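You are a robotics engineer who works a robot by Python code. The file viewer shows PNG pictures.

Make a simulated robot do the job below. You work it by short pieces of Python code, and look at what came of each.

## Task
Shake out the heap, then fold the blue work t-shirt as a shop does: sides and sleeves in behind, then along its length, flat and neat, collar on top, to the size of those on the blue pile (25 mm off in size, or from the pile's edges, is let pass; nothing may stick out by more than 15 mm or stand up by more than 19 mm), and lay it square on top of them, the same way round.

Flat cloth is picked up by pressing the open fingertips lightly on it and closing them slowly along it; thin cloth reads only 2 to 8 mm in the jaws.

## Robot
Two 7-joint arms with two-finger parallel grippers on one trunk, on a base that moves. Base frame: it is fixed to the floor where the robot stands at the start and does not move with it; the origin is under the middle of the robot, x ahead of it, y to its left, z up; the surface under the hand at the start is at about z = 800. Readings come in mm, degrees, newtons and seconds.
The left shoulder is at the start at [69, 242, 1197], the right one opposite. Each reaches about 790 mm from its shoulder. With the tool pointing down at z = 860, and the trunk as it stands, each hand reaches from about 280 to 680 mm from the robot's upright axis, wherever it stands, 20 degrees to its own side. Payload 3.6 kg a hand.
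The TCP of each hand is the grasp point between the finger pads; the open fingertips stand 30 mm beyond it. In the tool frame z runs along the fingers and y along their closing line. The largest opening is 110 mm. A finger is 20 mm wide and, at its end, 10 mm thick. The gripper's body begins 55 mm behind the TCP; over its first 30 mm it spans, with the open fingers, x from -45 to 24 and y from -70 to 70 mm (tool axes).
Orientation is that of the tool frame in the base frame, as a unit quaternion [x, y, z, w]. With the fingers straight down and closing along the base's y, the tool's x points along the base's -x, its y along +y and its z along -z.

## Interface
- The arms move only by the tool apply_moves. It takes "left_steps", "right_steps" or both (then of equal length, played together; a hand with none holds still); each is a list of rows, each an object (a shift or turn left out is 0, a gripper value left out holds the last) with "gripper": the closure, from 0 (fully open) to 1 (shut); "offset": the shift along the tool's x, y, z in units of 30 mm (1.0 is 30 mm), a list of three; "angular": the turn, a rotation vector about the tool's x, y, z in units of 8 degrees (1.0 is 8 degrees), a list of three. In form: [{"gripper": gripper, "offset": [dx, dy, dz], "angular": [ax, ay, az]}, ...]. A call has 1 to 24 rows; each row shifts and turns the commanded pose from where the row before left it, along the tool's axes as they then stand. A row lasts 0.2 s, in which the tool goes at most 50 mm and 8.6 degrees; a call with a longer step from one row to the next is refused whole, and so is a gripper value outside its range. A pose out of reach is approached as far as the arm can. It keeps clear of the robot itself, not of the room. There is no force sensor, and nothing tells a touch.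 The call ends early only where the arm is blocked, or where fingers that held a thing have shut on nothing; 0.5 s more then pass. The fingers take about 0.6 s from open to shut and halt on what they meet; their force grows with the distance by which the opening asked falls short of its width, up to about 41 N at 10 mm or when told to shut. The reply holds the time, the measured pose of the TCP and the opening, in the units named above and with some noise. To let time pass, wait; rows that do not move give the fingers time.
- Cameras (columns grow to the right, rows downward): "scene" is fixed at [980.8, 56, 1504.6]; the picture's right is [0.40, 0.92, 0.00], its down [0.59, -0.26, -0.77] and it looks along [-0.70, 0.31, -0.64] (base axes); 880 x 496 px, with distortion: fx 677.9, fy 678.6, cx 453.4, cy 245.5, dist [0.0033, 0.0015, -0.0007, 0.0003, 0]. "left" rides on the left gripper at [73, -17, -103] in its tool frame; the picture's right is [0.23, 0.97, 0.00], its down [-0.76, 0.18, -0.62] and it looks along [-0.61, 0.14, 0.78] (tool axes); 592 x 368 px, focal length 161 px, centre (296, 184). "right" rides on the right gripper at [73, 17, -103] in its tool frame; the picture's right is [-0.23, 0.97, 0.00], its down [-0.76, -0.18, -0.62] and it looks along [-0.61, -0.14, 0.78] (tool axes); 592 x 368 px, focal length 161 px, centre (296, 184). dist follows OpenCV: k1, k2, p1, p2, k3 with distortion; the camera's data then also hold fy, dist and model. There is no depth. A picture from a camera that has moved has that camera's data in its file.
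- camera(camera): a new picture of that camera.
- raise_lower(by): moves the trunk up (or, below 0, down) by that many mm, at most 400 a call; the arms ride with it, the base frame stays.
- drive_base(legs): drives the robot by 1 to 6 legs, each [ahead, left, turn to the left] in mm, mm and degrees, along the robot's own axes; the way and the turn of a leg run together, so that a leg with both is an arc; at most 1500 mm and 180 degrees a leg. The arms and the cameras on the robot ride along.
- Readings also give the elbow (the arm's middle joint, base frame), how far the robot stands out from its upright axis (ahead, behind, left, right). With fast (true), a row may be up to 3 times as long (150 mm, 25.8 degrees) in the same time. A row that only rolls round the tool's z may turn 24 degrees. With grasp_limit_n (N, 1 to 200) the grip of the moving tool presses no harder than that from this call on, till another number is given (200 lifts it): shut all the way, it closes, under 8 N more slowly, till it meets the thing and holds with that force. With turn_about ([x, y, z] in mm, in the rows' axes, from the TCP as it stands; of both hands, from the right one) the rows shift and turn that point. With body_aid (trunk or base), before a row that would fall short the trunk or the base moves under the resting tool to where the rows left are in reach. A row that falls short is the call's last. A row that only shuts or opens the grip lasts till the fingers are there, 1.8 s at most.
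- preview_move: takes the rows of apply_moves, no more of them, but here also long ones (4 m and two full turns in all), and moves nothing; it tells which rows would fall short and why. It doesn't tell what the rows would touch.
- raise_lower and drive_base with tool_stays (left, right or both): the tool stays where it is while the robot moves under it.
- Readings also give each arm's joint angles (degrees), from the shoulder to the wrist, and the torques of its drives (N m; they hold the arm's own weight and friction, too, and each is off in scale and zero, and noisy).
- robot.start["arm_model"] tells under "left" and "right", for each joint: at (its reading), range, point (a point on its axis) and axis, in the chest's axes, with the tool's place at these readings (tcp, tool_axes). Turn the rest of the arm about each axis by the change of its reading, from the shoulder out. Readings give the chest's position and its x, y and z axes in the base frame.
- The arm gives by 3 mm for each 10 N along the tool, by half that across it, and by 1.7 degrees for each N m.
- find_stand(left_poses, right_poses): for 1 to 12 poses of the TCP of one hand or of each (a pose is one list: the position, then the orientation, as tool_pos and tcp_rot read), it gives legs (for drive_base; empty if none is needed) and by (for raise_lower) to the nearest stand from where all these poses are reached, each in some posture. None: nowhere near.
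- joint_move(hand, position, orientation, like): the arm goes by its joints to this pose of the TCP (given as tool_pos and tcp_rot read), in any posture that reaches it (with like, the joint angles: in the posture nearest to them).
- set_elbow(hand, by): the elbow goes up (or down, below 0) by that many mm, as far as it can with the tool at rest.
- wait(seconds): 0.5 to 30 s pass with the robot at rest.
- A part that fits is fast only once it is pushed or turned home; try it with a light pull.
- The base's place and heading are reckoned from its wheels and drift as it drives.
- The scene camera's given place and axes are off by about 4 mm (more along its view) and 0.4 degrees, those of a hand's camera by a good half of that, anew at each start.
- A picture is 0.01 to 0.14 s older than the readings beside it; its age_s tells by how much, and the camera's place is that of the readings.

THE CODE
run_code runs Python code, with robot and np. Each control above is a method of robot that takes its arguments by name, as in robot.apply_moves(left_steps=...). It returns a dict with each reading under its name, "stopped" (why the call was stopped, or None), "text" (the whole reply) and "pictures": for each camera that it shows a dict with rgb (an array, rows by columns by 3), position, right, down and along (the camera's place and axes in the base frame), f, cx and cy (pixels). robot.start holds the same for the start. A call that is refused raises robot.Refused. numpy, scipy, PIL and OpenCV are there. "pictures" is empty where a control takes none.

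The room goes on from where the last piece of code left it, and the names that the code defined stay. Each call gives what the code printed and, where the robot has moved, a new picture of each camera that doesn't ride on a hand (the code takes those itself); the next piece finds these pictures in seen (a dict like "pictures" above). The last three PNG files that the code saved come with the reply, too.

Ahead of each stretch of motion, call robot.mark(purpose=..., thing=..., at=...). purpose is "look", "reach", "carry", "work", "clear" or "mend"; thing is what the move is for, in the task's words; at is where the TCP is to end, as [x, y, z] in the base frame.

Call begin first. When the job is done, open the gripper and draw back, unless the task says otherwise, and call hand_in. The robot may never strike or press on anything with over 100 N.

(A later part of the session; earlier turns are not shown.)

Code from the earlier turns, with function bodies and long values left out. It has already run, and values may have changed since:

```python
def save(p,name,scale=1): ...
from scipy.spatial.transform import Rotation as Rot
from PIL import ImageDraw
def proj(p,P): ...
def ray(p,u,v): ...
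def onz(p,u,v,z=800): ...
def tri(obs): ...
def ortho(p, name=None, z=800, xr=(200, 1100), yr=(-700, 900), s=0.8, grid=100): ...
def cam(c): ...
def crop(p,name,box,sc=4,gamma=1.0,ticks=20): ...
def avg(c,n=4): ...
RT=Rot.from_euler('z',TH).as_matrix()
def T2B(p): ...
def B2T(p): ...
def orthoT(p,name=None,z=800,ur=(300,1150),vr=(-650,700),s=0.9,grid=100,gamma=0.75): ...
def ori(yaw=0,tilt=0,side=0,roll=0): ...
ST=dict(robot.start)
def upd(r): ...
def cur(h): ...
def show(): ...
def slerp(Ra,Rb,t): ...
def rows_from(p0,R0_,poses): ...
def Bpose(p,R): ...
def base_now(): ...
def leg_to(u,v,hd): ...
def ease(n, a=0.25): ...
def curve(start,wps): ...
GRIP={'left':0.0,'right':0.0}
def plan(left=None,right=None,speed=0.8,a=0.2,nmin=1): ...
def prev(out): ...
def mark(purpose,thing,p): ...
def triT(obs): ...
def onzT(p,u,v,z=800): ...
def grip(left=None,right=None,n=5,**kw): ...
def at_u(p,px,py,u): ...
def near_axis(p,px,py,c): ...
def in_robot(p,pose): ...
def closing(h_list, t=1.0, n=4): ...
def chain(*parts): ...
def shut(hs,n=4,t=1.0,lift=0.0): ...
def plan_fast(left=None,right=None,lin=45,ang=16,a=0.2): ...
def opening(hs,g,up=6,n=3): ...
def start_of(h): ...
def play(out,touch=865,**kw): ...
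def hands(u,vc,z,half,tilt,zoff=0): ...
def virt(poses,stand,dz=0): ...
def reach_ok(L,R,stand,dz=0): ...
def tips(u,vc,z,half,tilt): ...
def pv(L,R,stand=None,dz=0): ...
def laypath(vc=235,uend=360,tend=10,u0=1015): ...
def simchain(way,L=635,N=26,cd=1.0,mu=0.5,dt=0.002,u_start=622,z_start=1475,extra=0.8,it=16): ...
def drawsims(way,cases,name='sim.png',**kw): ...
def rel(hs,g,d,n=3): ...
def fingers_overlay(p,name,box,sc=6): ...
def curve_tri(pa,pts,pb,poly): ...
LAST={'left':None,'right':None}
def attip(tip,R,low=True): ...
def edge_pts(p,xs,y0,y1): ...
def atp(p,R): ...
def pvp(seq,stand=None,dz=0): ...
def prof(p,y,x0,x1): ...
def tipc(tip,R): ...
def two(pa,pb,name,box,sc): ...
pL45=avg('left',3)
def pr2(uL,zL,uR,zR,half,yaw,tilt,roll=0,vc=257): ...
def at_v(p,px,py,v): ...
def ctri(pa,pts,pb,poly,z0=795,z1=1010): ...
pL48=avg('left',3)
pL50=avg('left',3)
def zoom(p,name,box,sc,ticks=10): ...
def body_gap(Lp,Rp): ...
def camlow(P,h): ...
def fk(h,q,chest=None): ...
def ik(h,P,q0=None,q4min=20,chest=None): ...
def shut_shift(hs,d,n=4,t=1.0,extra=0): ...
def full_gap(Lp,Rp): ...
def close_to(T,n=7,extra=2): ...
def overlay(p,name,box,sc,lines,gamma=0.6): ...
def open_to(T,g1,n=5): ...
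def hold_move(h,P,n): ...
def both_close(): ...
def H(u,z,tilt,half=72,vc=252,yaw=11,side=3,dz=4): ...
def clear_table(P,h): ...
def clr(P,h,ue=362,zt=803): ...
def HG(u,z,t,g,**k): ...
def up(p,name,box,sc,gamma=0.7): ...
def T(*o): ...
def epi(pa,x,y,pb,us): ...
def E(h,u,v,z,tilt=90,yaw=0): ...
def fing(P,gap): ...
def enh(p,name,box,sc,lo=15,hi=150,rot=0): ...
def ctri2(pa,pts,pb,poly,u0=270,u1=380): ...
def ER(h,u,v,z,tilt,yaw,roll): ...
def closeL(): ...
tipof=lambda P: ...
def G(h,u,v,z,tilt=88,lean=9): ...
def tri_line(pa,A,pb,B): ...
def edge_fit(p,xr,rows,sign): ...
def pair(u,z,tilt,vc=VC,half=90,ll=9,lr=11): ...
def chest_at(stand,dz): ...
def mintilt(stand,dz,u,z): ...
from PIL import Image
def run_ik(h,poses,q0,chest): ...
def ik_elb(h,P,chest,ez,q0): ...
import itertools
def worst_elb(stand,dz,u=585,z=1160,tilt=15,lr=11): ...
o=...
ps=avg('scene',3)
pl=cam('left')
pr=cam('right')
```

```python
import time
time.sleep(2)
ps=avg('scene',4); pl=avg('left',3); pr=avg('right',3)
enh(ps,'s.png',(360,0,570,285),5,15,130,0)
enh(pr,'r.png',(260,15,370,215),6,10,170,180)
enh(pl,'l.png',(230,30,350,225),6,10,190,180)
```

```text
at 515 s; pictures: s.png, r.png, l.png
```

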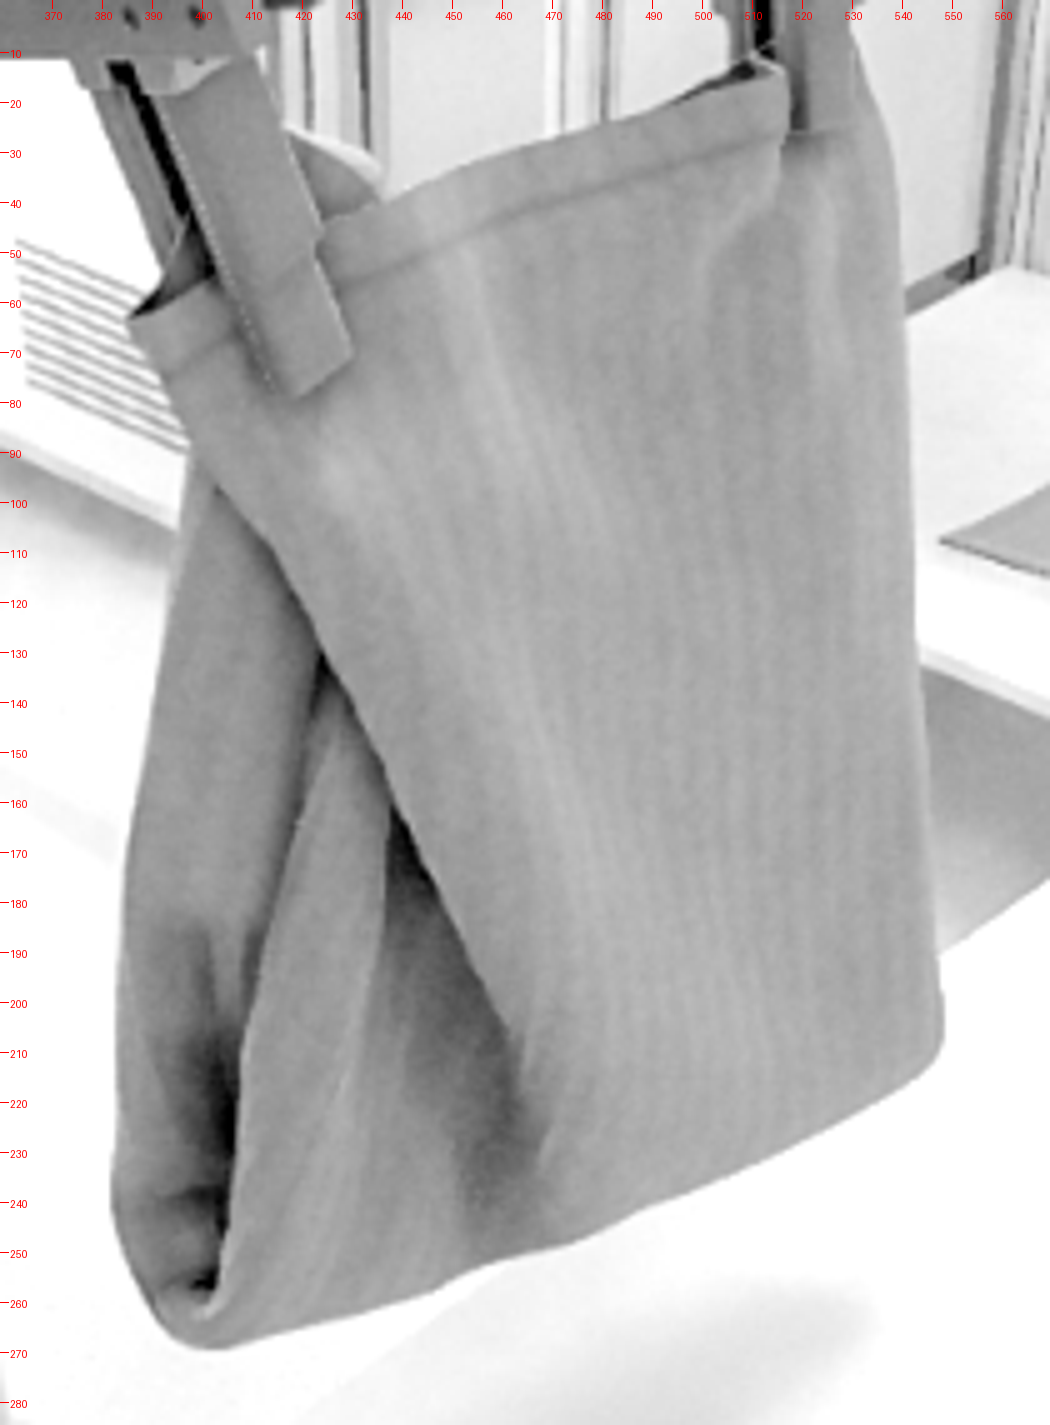

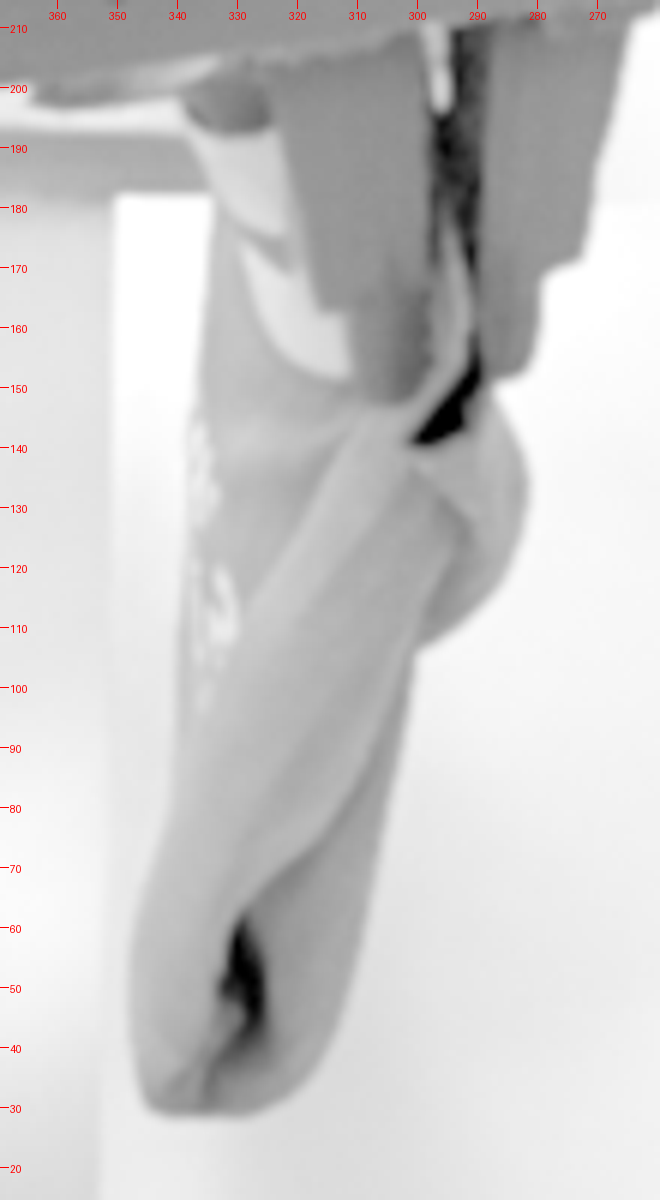

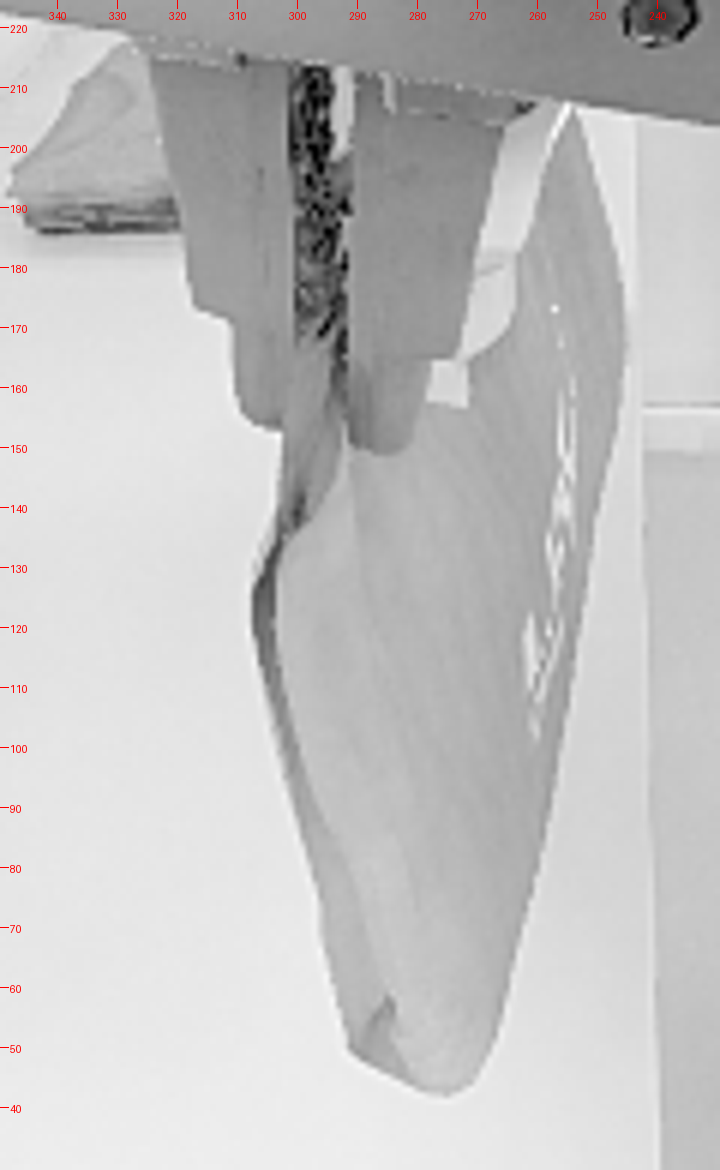

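```python
print('R bottom',T((ps,399,267),(pr,334,30)))
print('L bottom',T((ps,546,212),(pl,277,44)))
print('R hem corner',T((ps,386,63),(pr,301,140)))
for nm,xy in [('ridge1',(413,108)),('ridge2',(440,165)),('ridge3',(465,215)),('rim1',(425,135)),('rim2',(410,200)),('Lrim top',(538,40)),('Lrim mid',(543,140)),('bottom mid',(480,245))]:
    print(nm,[np.round(at_u(ps,*xy,u)) for u in (410,430)])
# pile as seen by the left camera now
for xy in [(344,186),(320,186),(348,193)]:
    print(xy,onzT(pl,*xy,801),onzT(pl,*xy,850))
```

```text
R bottom ([395.0, 118.0, 885.0], [2.8, 2.8])
L bottom ([441.0, 381.0, 859.0], [10.2, 10.2])
R hem corner ([395.0, 126.0, 1182.0], [2.1, 2.1])
ridge1 [array([ 410.,  147., 1123.]), array([ 430.,  128., 1137.])]
ridge2 [array([ 410.,  190., 1024.]), array([ 430.,  170., 1043.])]
ridge3 [array([410., 240., 915.]), array([430., 217., 938.])]
rim1 [array([ 410.,  165., 1079.]), array([ 430.,  146., 1096.])]
rim2 [array([410., 135., 998.]), array([ 430.,  117., 1017.])]
Lrim top [array([ 410.,  382., 1131.]), array([ 430.,  354., 1145.])]
Lrim mid [array([410., 416., 961.]), array([430., 387., 982.])]
bottom mid [array([410., 275., 838.]), array([430., 251., 864.])]
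(344, 186) [ 885.6 -149.6  801. ] [831.7 -89.5 850. ]
(320, 186) [ 738.8 -144.2  801. ] [700.  -84.7 850. ]
(348, 193) [ 946.9 -215.5  801. ] [ 886.7 -148.6  850. ]
at 515 s; pictures: none, as the robot has not moved
```

```python
for xy in [(297,138),(288,168),(283,180),(280,190)]:
    print(xy,at_v(ps,*xy,257))
S=(208,52,-18); DZ=40
car=pair(572,1190,15)
Lc,Rc=virt([car[0]],S,DZ)[0],virt([car[1]],S,DZ)[0]
print(tipof(Lc) if callable(tipof) and False else Lc[0].round(),Rc[0].round())
path=[(572,1190,15),(590,1150,13),(640,1110,13),(700,1060,13),(800,950,16),(852,880,21),(890,885,33),(915,892,43)]
print(pv([pair(*p)[0] for p in path],[pair(*p)[1] for p in path],S,DZ))
print(mintilt(S,DZ,852,880),mintilt(S,DZ,915,892),worst_elb(S,DZ,572,1190))
print({k:v for k,v in ST.items() if 'out' in k or 'stand' in k})
```

```text
(297, 138) [-20.48580076 257.         857.85758447]
(288, 168) [-70.71590425 257.         769.88474411]
(283, 180) [-98.10426873 257.         728.79232294]
(280, 190) [-117.59257706  257.          694.81752136]
[ 232.  140. 1179.] [ 292.  -41. 1178.]
right hand would fall short: row 6, 7, 8 (row 6: the arm is stretched; short by 7.0 mm and 0.0 degrees; the last pose is in reach with the trunk moved by -100.0 mm; with body_aid the robot looks for a place from which the rows are in reach)
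[19, 25] [37, 46] (np.float64(-501.94171864710944), np.float64(0.002978633032392566))
{'stands out': [630.0, 310.0, 380.0, 410.0], "left joints allow a turn about the tool's z of": [200.0, -200.0], "right joints allow a turn about the tool's z of": [200.0, -200.0]}
at 515 s; pictures: scene
```

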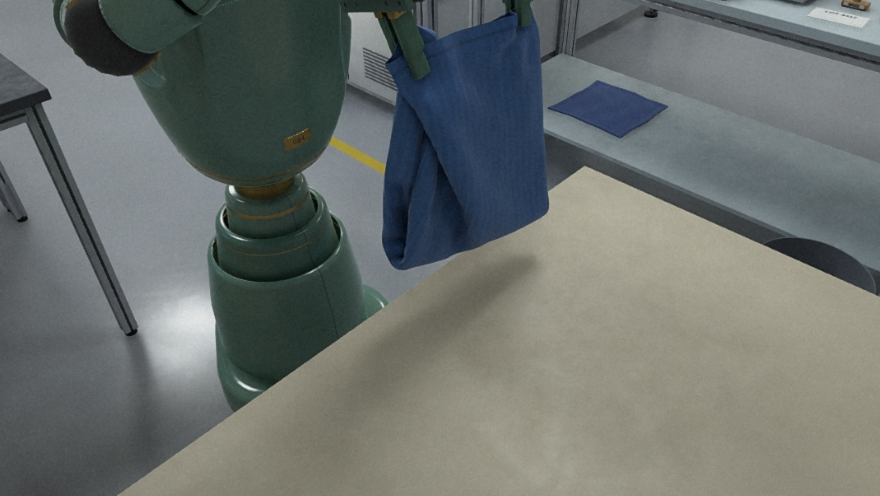

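```python
pts=[]
for h in('left','right'):
    p,R=cur(h); sy=np.sign(R[0,1])
    c=[p+R@np.array([x,sy*(2.6+10),30]) for x in(-10,10)]
    print(h,[proj(ps,T2B(x)).round(1) for x in c])
# observed: right (418,79),(430,70); left (519,26),(530,25)
print(at_u(ps,424,74.5,(cur('right')[0]+cur('right')[1]@np.array([0,-12.6,30]))[0]),(cur('right')[0]+cur('right')[1]@np.array([0,-12.6,30])).round())
print(at_u(ps,524.5,25.5,(cur('left')[0]+cur('left')[1]@np.array([0,12.6,30]))[0]),(cur('left')[0]+cur('left')[1]@np.array([0,12.6,30])).round())
for S,DZ in (((228,55,-18),40),((230,55,-16),30)):
    path=[(575,1185,15),(590,1150,13),(640,1110,13),(700,1060,13),(800,950,15),(852,880,20),(890,885,32),(915,892,42)]
    print(S,pv([pair(*p)[0] for p in path],[pair(*p)[1] for p in path],S,DZ))
    print(mintilt(S,DZ,852,880),mintilt(S,DZ,915,892),worst_elb(S,DZ,575,1185))
```

```text
left [array([523.4,  25.4]), array([533.5,  23.4])]
right [array([432.7,  65.3]), array([420.9,  74.4])]
[ 422.  155. 1165.] [ 422.  160. 1169.]
[ 423.  332. 1169.] [ 423.  340. 1168.]
(228, 55, -18) every row is in reach
[13, 19] [31, 40] (np.float64(-502.42804938039916), np.float64(0.0030657642509185337))
(230, 55, -16) every row is in reach
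[16, 16] [34, 34] (np.float64(-502.2003438905359), np.float64(0.003488247211312805))
at 515 s; pictures: scene
```

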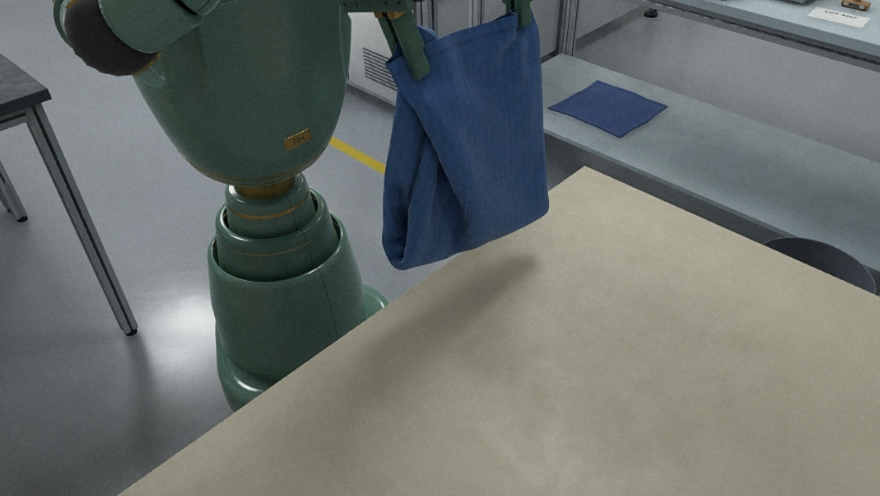

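```python
S=(228,58,-17)
mark('carry','folded blue work t-shirt',(572,-285,1215))
upd(robot.raise_lower(by=40)); LAST['left']=LAST['right']=None
car=pair(570,1190,15)
Lc,Rc=virt([car[0]],S,0)[0],virt([car[1]],S,0)[0]
o=plan(left=[(*Lc,1.0)],right=[(*Rc,1.0)],speed=0.55)
t=prev(o); print(len(o['left']),t)
if 'every row' in t:
    play(o); show()
    b,h=base_now(); A=Rot.from_euler('z',S[2]-h,degrees=True).as_matrix()
    for hh in('left','right'):
        e=B2T(ST[hh+'_elbow']) if hh+'_elbow' in ST else None
        if e is not None: print(hh,'elbow at stand',(A@(e-[b[0],b[1],0])+[S[0],S[1],0]).round())
    print(ST['stands out'], list(ST.keys()))
ps=avg('scene',2); crop(ps,'s.png',(160,0,440,310),3.5,0.8)
```

```text
11 every row is in reach
left off by [-1.1  0.   1.9]
left [ 209.6  120.1 1220.5] z [ 0.29 -0.07 -0.95] y [0.92 0.28 0.26] gap 4.9 q [ 133.  -10.  -85.   79.  143. -111.   52.] elb [ 135.  421. 1361.]
right [ 266.2  -61.5 1219.4] z [ 0.19  0.26 -0.95] y [-0.92 -0.29 -0.26] gap 5.2 q [ 114.   65.  -69.  103.  158. -131.  -16.] elb [  38. -254. 1238.]
base [-182.6  257.4] 0.4 chest [-130.  258. 1189.] trunk [-301.0, 462.0] t 519.5 stopped None
left elbow at stand [ 580.  119. 1361.]
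right elbow at stand [ 286. -496. 1238.]
[500.0, 310.0, 300.0, 590.0] ['stopped', 'text', 'time_s', 'left_tool_pos', 'left_tcp_rot', 'left_finger_gap', 'left_joint angles', 'left_joint torques', 'left_elbow', 'right_tool_pos', 'right_tcp_rot', 'right_finger_gap', 'right_joint angles', 'right_joint torques', 'right_elbow', 'trunk travel left (down, up)', 'robot x, y, heading', 'stands out', 'chest position', 'chest axes', 'pictures', 'arm_model', "left joints allow a turn about the tool's z of", "right joints allow a turn about the tool's z of"]
at 520 s; pictures: scene, s.png
```

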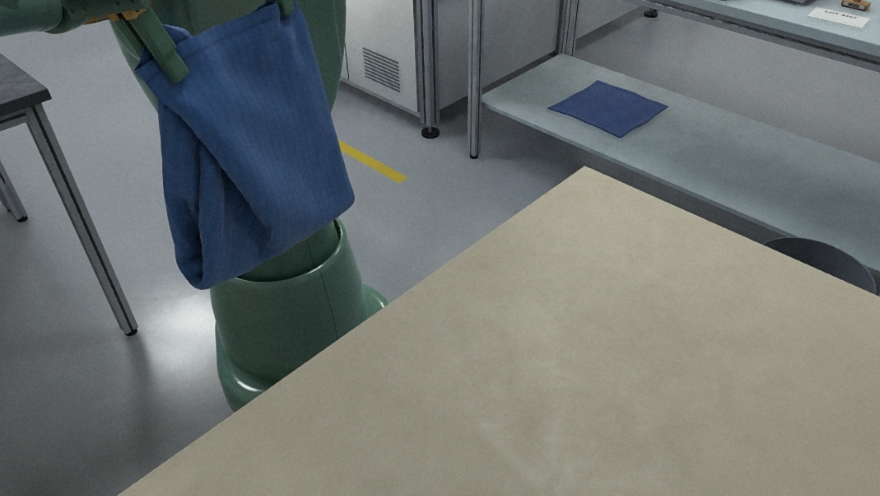

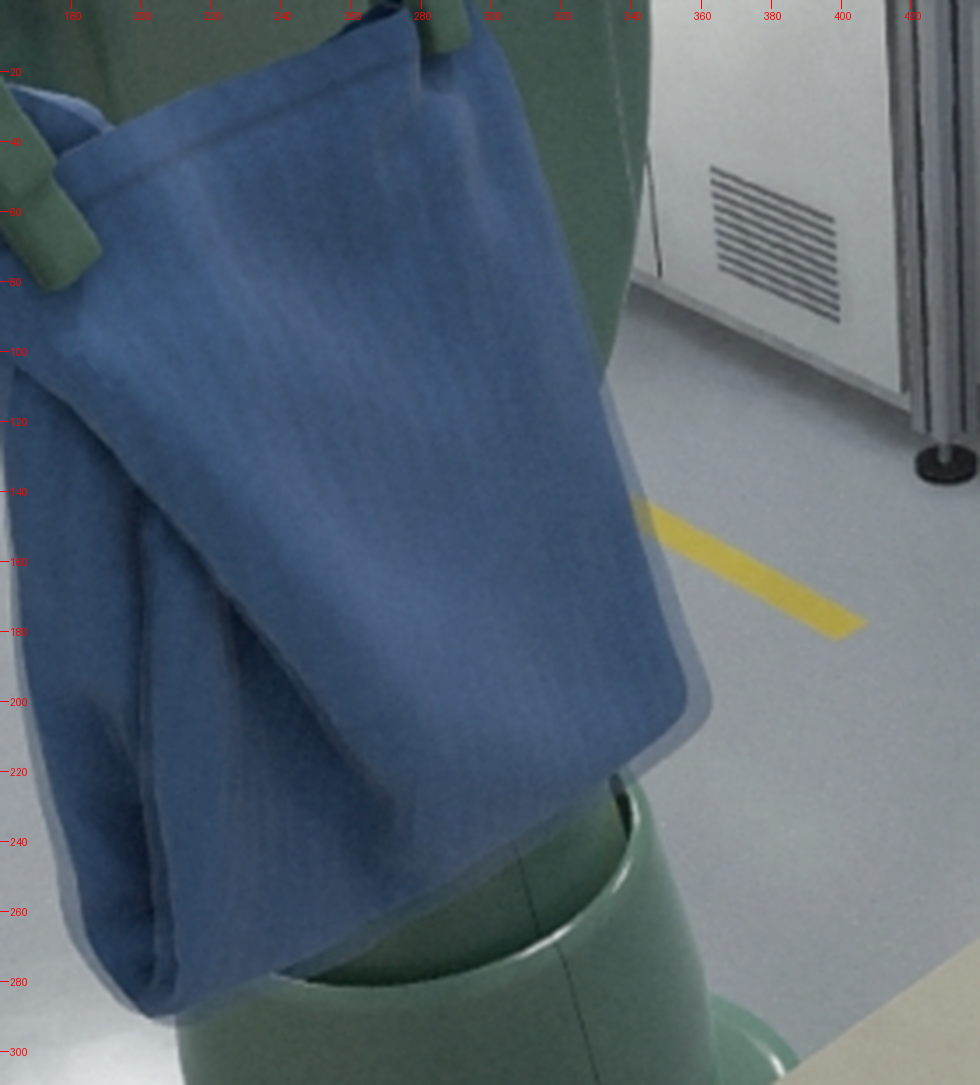

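```python
time.sleep(2)
pl=avg('left',3); pr=avg('right',3)
up(pl,'l.png',(0,0,592,368),2.5,1.0)
up(pr,'r.png',(0,0,592,368),2.5,1.0)
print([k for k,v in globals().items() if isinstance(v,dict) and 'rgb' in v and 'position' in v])
```

```text
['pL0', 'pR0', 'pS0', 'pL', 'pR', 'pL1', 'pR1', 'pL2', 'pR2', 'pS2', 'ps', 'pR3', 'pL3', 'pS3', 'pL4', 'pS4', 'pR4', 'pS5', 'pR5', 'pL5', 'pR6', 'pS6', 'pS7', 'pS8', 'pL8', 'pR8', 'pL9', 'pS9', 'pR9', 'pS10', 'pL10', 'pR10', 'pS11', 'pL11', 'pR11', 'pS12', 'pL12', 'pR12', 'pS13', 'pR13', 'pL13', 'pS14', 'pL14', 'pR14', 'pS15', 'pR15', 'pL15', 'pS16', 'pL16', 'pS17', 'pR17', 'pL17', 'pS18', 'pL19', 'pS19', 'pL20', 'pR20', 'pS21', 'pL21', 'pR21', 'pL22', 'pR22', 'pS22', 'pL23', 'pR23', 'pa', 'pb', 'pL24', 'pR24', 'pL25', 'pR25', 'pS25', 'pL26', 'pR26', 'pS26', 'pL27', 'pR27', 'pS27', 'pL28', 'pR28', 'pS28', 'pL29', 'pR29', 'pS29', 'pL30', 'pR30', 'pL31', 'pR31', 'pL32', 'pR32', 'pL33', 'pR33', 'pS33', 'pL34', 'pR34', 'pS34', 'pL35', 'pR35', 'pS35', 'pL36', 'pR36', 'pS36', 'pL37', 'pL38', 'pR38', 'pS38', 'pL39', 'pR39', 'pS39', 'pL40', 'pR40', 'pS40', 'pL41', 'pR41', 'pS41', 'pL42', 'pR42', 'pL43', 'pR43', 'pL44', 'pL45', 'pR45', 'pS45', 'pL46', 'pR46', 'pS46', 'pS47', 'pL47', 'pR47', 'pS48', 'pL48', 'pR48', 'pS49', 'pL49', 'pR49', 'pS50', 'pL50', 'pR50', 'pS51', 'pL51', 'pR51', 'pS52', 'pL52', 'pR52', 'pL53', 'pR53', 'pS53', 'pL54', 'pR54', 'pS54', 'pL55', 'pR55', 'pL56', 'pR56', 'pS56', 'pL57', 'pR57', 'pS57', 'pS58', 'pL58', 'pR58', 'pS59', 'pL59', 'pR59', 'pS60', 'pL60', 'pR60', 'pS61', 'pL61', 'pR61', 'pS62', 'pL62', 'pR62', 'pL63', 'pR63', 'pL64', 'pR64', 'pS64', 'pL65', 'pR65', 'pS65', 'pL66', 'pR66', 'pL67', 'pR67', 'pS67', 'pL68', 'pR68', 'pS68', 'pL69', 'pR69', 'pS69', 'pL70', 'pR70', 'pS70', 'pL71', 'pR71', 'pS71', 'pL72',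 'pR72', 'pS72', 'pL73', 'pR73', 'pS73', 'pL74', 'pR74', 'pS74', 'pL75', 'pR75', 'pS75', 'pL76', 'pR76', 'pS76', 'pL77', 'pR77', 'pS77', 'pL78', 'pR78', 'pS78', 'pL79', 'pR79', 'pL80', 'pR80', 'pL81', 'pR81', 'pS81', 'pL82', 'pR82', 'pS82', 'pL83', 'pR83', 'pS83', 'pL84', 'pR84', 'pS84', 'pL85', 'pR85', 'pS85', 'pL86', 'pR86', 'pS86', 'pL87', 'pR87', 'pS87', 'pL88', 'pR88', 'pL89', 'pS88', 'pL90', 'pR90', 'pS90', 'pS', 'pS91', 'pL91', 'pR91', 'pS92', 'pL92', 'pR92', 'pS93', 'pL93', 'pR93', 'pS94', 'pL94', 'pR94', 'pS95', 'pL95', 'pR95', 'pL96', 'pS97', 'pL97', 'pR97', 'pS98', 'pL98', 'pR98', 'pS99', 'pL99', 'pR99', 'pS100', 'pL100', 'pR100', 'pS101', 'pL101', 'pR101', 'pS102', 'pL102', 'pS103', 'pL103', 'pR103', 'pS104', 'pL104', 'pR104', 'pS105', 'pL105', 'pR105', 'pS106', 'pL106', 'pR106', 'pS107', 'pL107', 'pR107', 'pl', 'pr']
at 521 s; pictures: l.png, r.png
```

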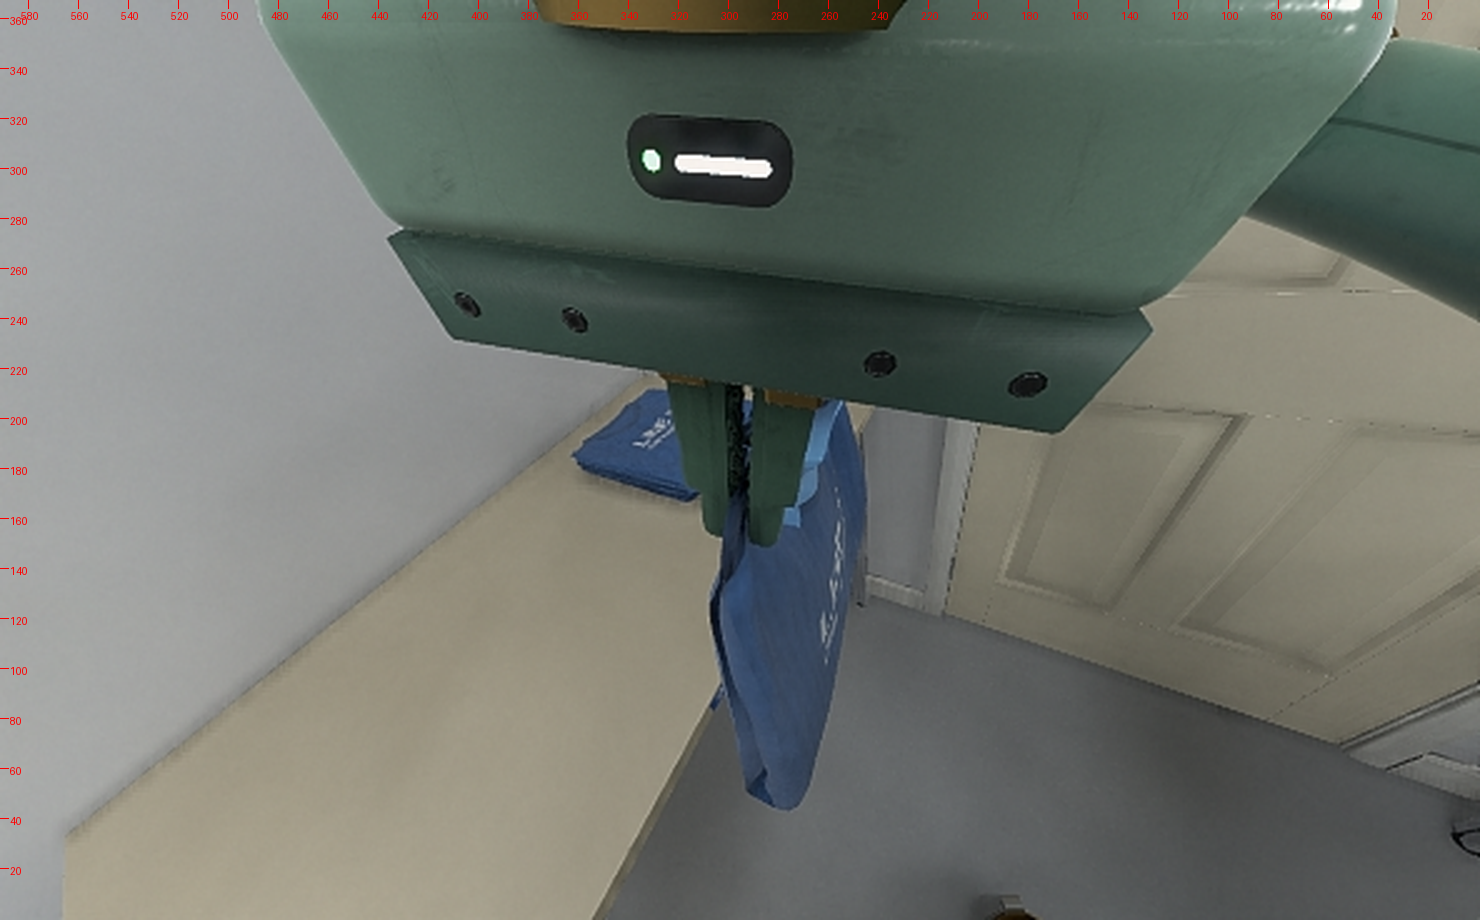

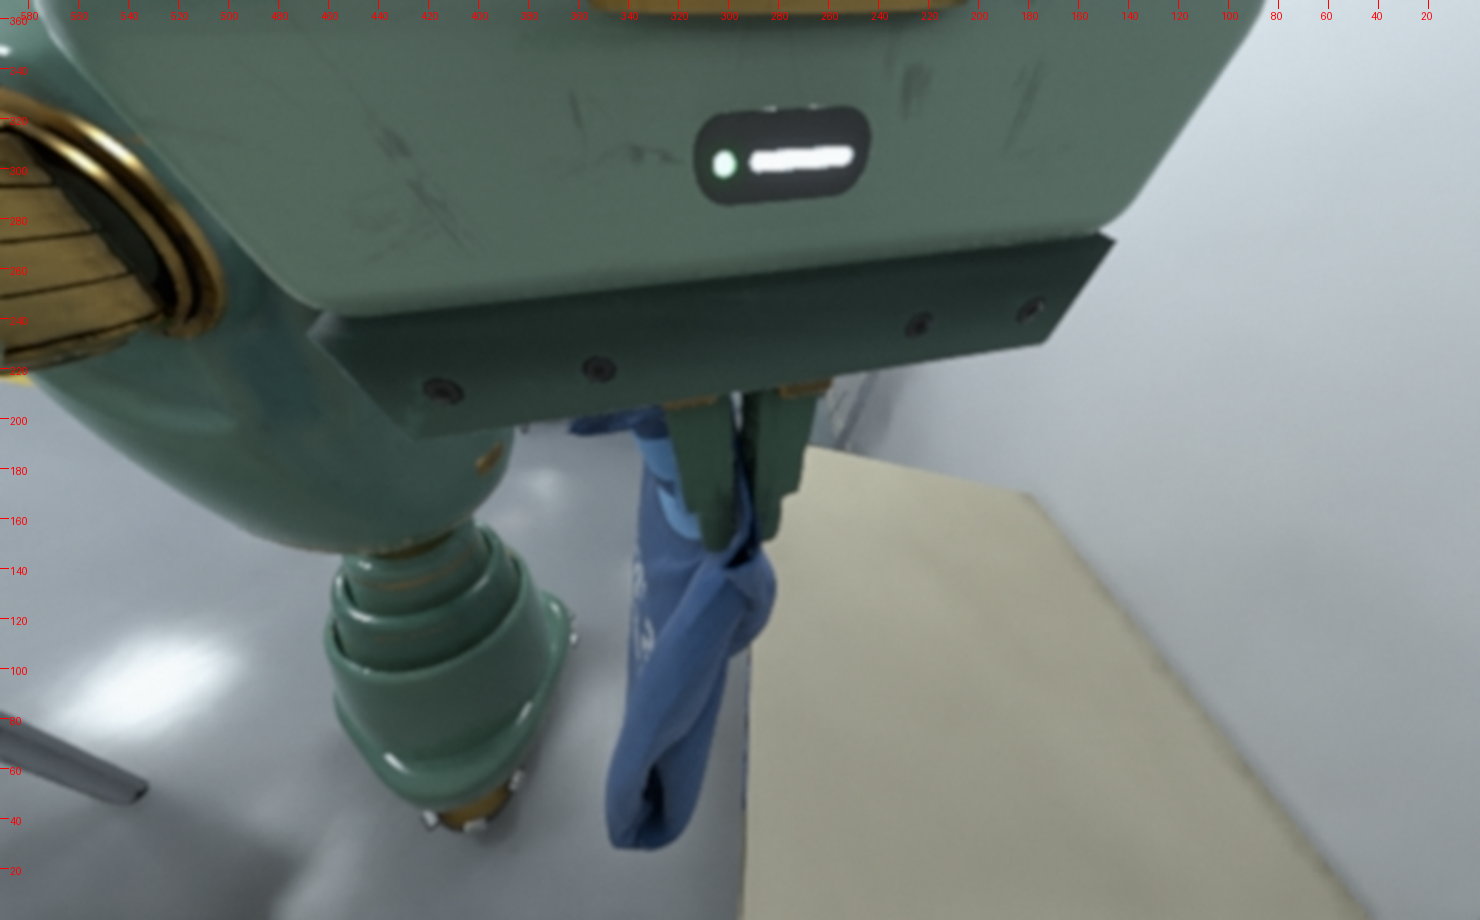

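```python
pL108,pR108=pl,pr
def vis(p,P):
    Pb=T2B(P); d=Pb-np.array(p['position']); 
    if d@np.array(p['along'])<50: return False
    x,y=proj(p,Pb)
    if not(0<x<592 and 0<y<368): return False
    if y<190: return True
    return x<140-(y-200)*0.7 or x>450+(y-200)*0.7
pts=[(u,-575,z) for u in(150,250,350,450) for z in(1100,1200,1300)]
res=[]
for k,v in list(globals().items()):
    if isinstance(v,dict) and 'rgb' in v and 'position' in v and v['rgb'].shape[1]==592:
        n=sum(vis(v,P) for P in pts)
        if n>=6: res.append((n,k,B2T(v['position']).round().tolist()))
print(sorted(res,reverse=True)[:30])
for xy in [(214,122),(180,111),(120,93),(60,72),(240,128)]: print(xy,onzT(pl,*xy,0))
```

```text
[(12, 'pL50', [538.0, 503.0, 1062.0]), (12, 'pL45', [612.0, 529.0, 1099.0]), (np.int64(9), 'pL48', [507.0, 536.0, 1068.0]), (np.int64(6), 'pL96', [305.0, 245.0, 775.0]), (np.int64(6), 'pL95', [242.0, 339.0, 776.0]), (np.int64(6), 'pL100', [299.0, 237.0, 834.0])]
(214, 122) [ 162.5 -582.4    0. ]
(180, 111) [ -60.6 -587.7    0. ]
(120, 93) [-373.6 -604.7   -0. ]
(60, 72) [-611.1 -599.5    0. ]
(240, 128) [ 357.6 -555.7    0. ]
at 521 s; pictures: none, as the robot has not moved
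```

```python
import cv2
def wall(p,v=-580):
    us=np.arange(1050,-800,-3.); zs=np.arange(1700,0,-3.)
    U,Z=np.meshgrid(us,zs); P=np.stack([U,np.full_like(U,v),Z],-1)@RT.T
    d=P-np.array(p['position']); z=d@np.array(p['along'])
    x=p['cx']+p['f']*(d@np.array(p['right']))/z; y=p['cy']+p['f']*(d@np.array(p['down']))/z
    x[z<0]=-1
    im=Image.fromarray(cv2.remap(p['rgb'],x.astype('f'),y.astype('f'),cv2.INTER_CUBIC))
    dr=ImageDraw.Draw(im)
    for u in range(-600,1001,200): dr.text(((1050-u)/3,2),str(u),fill=(255,0,0))
    for zz in range(200,1700,200): dr.text((2,(1700-zz)/3),str(zz),fill=(255,0,0))
    return im
a=[wall(p) for p in(pL50,pL45,pL48)]
im=Image.new('RGB',(a[0].width*3,a[0].height))
for i,x in enumerate(a): im.paste(x,(i*a[0].width,0))
im.save('w.png')
```

```text
at 521 s; pictures: w.png
```

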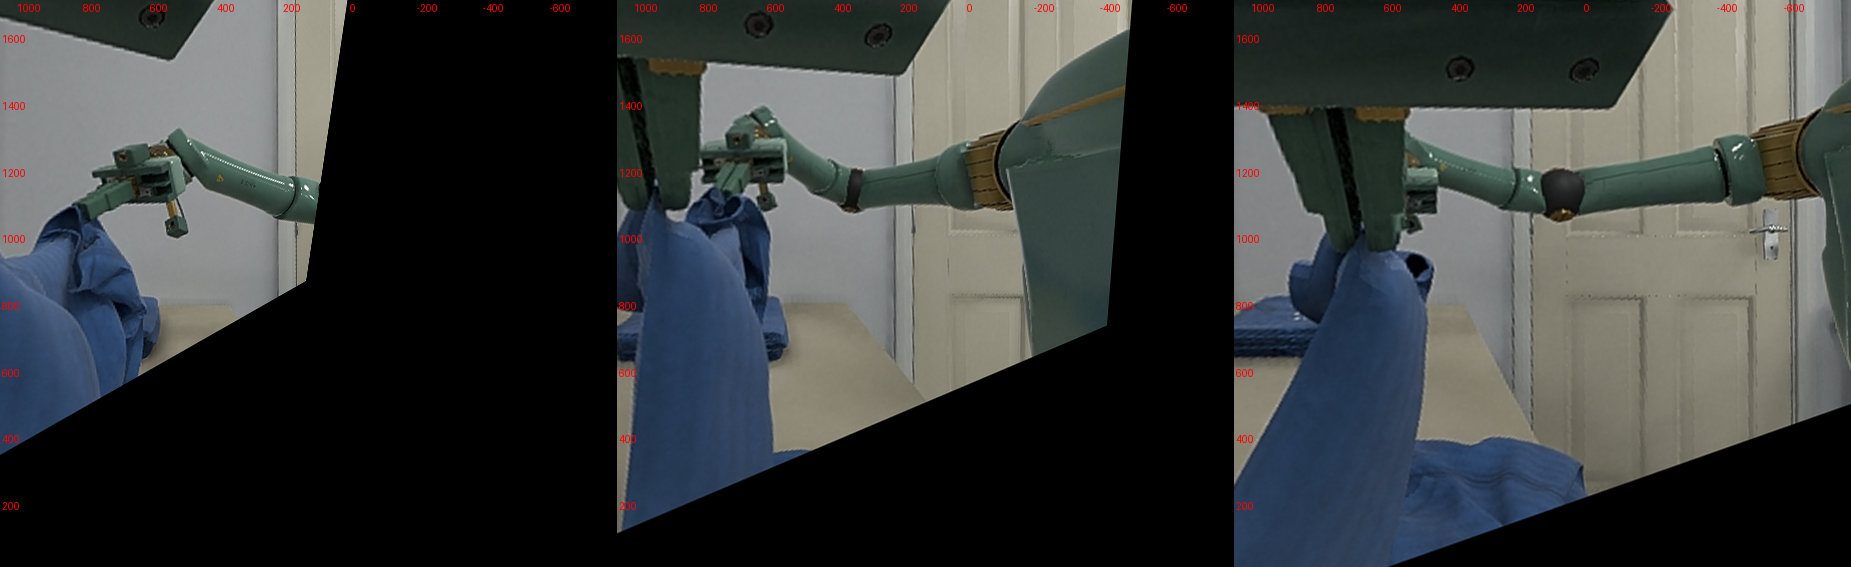

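```python
def elbs(stand,path):
    ch=chest_at(stand,0); out=[]
    for p in path:
        P=pair(*p)[1]
        best=min(ik_elb('right',P,ch,ez,[114,50,-69,90,150,-110,-10])[2][3][1] for ez in(1120,1180,1240))
        out.append(round(best))
    return out
p1=[(575,1185,15),(590,1150,15),(640,1110,15),(700,1060,15),(760,995,18)]
p2=[(760,995,18),(800,950,15),(852,880,12),(890,885,22),(920,892,32)]
for A in [(190,100,-17),(200,100,-19),(215,100,-19)]:
    print(A,pv([pair(*p)[0] for p in p1],[pair(*p)[1] for p in p1],A,0),elbs(A,p1),mintilt(A,0,760,995))
for B in [(235,30,-14),(235,10,-13),(240,20,-13)]:
    print(B,pv([pair(*p)[0] for p in p2],[pair(*p)[1] for p in p2],B,0),elbs(B,p2),mintilt(B,0,852,880),mintilt(B,0,920,892))
print((RT.T@np.array(ST['chest axes']).T).round(3))
```

```text
(190, 100, -17) every row is in reach [-448, -449, -437, -411, -375] [19, 10]
(200, 100, -19) every row is in reach [-448, -449, -437, -411, -376] [10, 10]
(215, 100, -19) every row is in reach [-452, -453, -443, -420, -391] [7, 7]
(235, 30, -14) left hand would fall short: row 3, 4, 5 (row 3: joint 2 at its end (1 is at the shoulder); short by 6.0 mm and 0.0 degrees; the last pose is in reach with the trunk moved by -150.0 mm; with body_aid the robot looks for a place from which the rows are in reach) [-487, -453, -359, -356, -359] [16, 13] [37, 34]
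(235, 10, -13) every row is in reach [-506, -473, -386, -379, -384] [13, 10] [34, 31]
(240, 20, -13) every row is in reach [-500, -469, -384, -378, -383] [13, 10] [34, 28]
[[ 0.989 -0.004  0.146]
 [ 0.004  1.     0.   ]
 [-0.146  0.     0.989]]
at 521 s; pictures: scene
```

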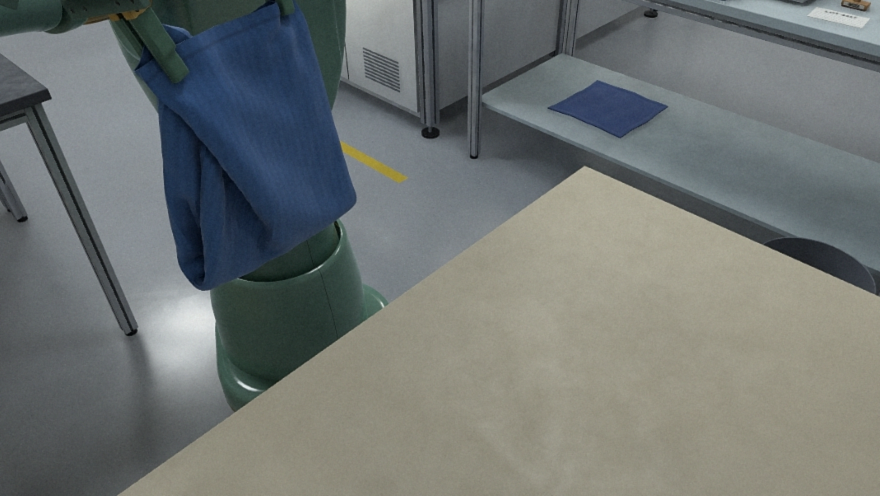

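```python
A_=(215,100,-19)
mark('carry','folded blue work t-shirt',(536,-256,1220))
r=upd(robot.drive_base(legs=[leg_to(*A_)])); LAST['left']=LAST['right']=None
show(); print(r['stopped'])
time.sleep(2.3)
pL109=avg('left',4); pR109=avg('right',4); pS109=cam('scene')
up(pL109,'l.png',(130,0,520,240),3.8,0.9)
up(pR109,'r.png',(80,0,470,240),3.8,0.9)
```

```text
left [ 545.5 -161.  1220.1] z [ 0.25 -0.16 -0.95] y [ 0.97 -0.02  0.26] gap 4.9 q [ 133.  -10.  -85.   78.  143. -111.   52.] elb [ 572.  147. 1361.]
right [ 540.3 -351.3 1219.3] z [ 0.26  0.19 -0.95] y [-0.97  0.02 -0.26] gap 5.2 q [ 114.   65.  -69.  103.  158. -132.  -16.] elb [ 261. -460. 1238.]
base [217.7  98. ] -18.8 chest [ 269.   79. 1188.] trunk [-302.0, 461.0] t 526.8 stopped None
None
at 527 s; pictures: scene, l.png, r.png
```

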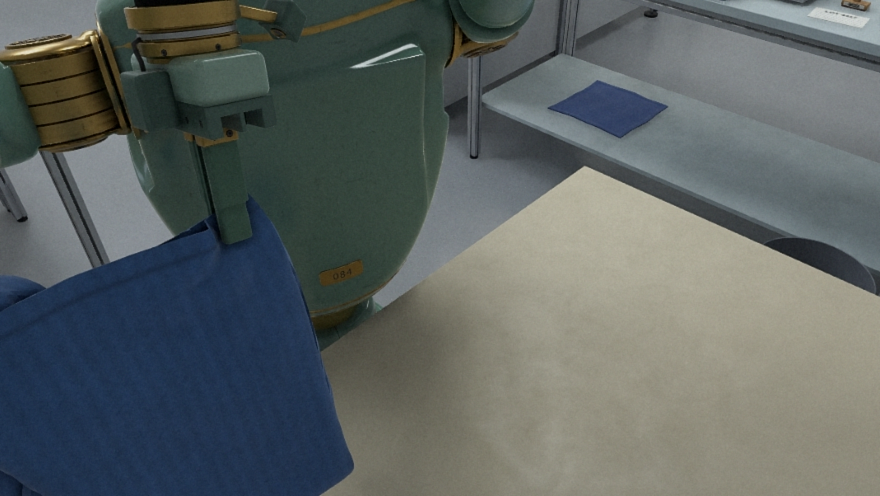

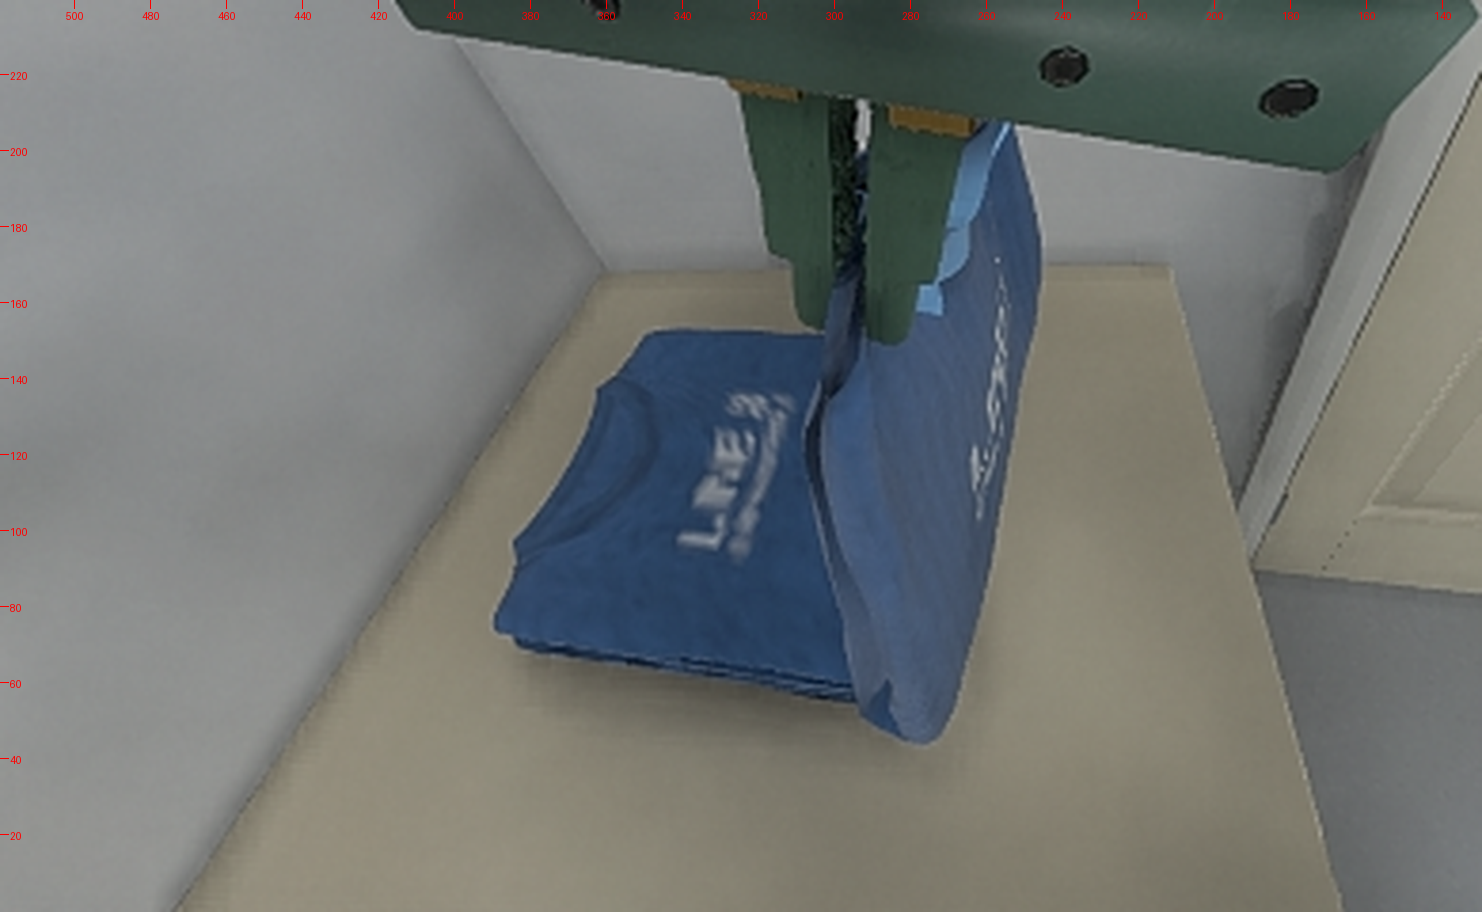

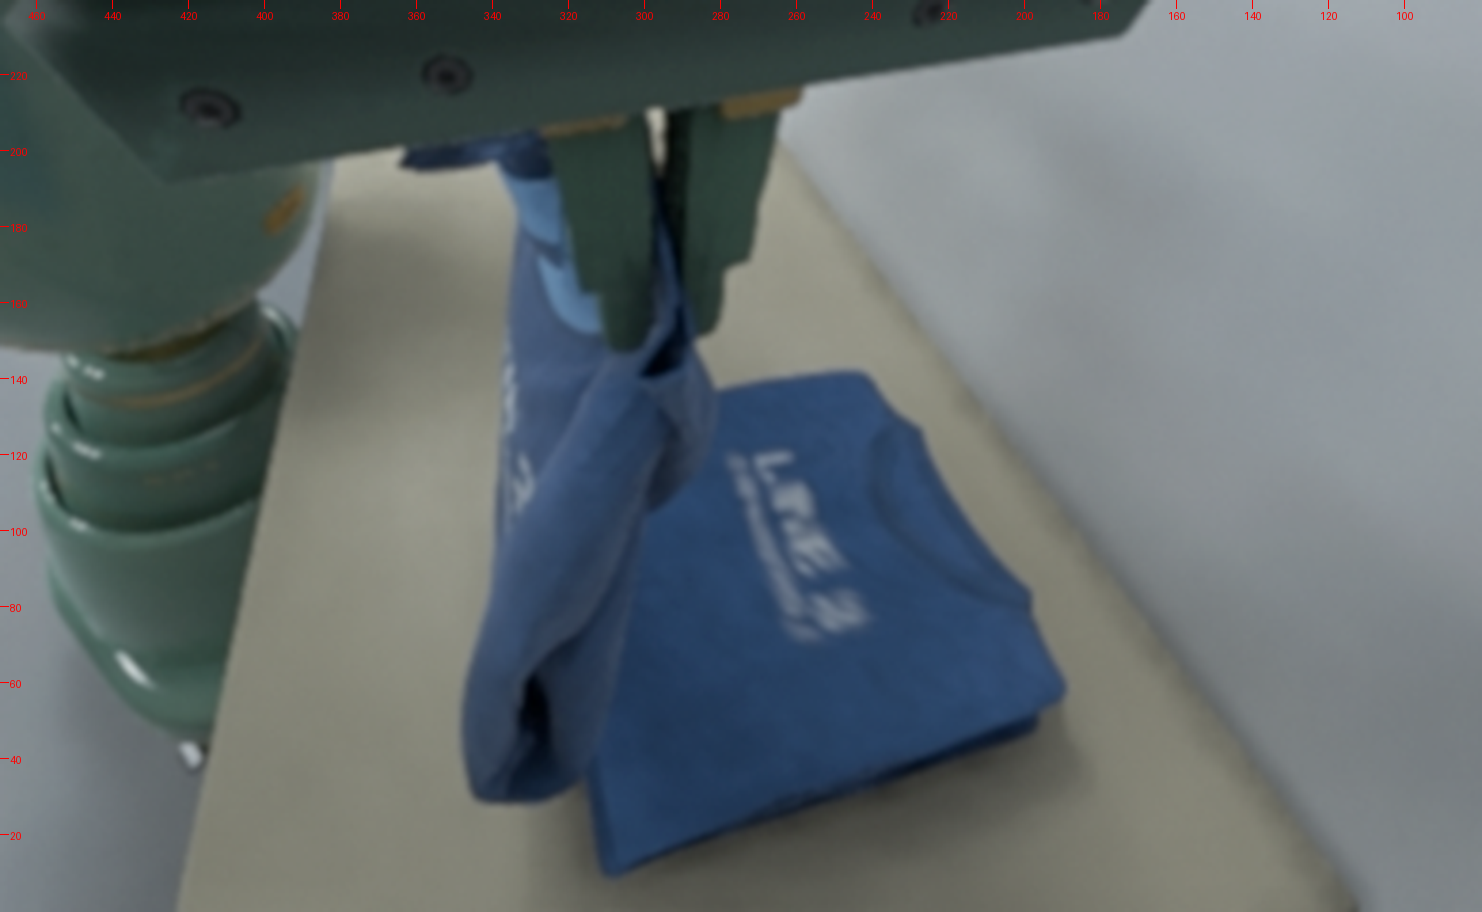

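```python
Lx=lambda X,Y:(pL109,520-X/3.8-.5,240-Y/3.8-.5); Rx=lambda X,Y:(pR109,470-X/3.8-.5,240-Y/3.8-.5)
for nm,a,b in [('L shoulder',(495,630),(866,374)),('L neck',(513,543),(921,430)),('R neck',(597,388),(1031,592)),('R shoulder',(645,332),(1067,692)),('L top',(682,541),(790,456)),('L corner',(718,547),(758,458))]:
    print(nm,T(Lx(*a),Rx(*b)))
for z in(845,853):
    print(z,'near R corner',onzT(*Rx(610,877),z).round(),'near edge',onzT(*Rx(590,770),z).round(),'right edge',onzT(*Rx(700,840),z).round(),onzT(*Rx(1000,720),z).round())
    print('  left edge',onzT(*Lx(520,637),z).round(),onzT(*Lx(850,682),z).round(),'| far side views',onzT(*Lx(820,334),z).round(),onzT(*Rx(725,390),z).round())
orthoT(pL109,'ol.png',851,(500,1000),(-500,-60),2,50,0.8)
orthoT(pR109,'or.png',851,(500,1000),(-500,-60),2,50,0.8)
print('L bottom',T((pS109,350,468),Lx(925,740)))
```

```text
L shoulder ([895.0, -145.0, 852.0], [0.4, 0.4])
L neck ([929.0, -205.0, 842.0], [1.1, 1.1])
R neck ([931.0, -350.0, 847.0], [0.4, 0.4])
R shoulder ([900.0, -410.0, 859.0], [1.6, 1.6])
L top ([772.0, -220.0, 856.0], [0.5, 0.5])
L corner ([741.0, -219.0, 858.0], [1.1, 1.1])
845 near R corner [ 580. -420.  845.] near edge [ 577. -377.  845.] right edge [ 630. -418.  845.] [ 847. -412.  845.]
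  left edge [ 877. -145.  845.] [ 628. -158.  845.] | far side views [ 715. -426.  845.] [ 744. -143.  845.]
853 near R corner [ 578. -420.  853.] near edge [ 575. -378.  853.] right edge [ 628. -418.  853.] [ 841. -412.  853.]
  left edge [ 871. -144.  853.] [ 626. -156.  853.] | far side views [ 712. -420.  853.] [ 739. -148.  853.]
L bottom ([577.0, -128.0, 879.0], [5.9, 5.9])
at 527 s; pictures: ol.png, or.png
```

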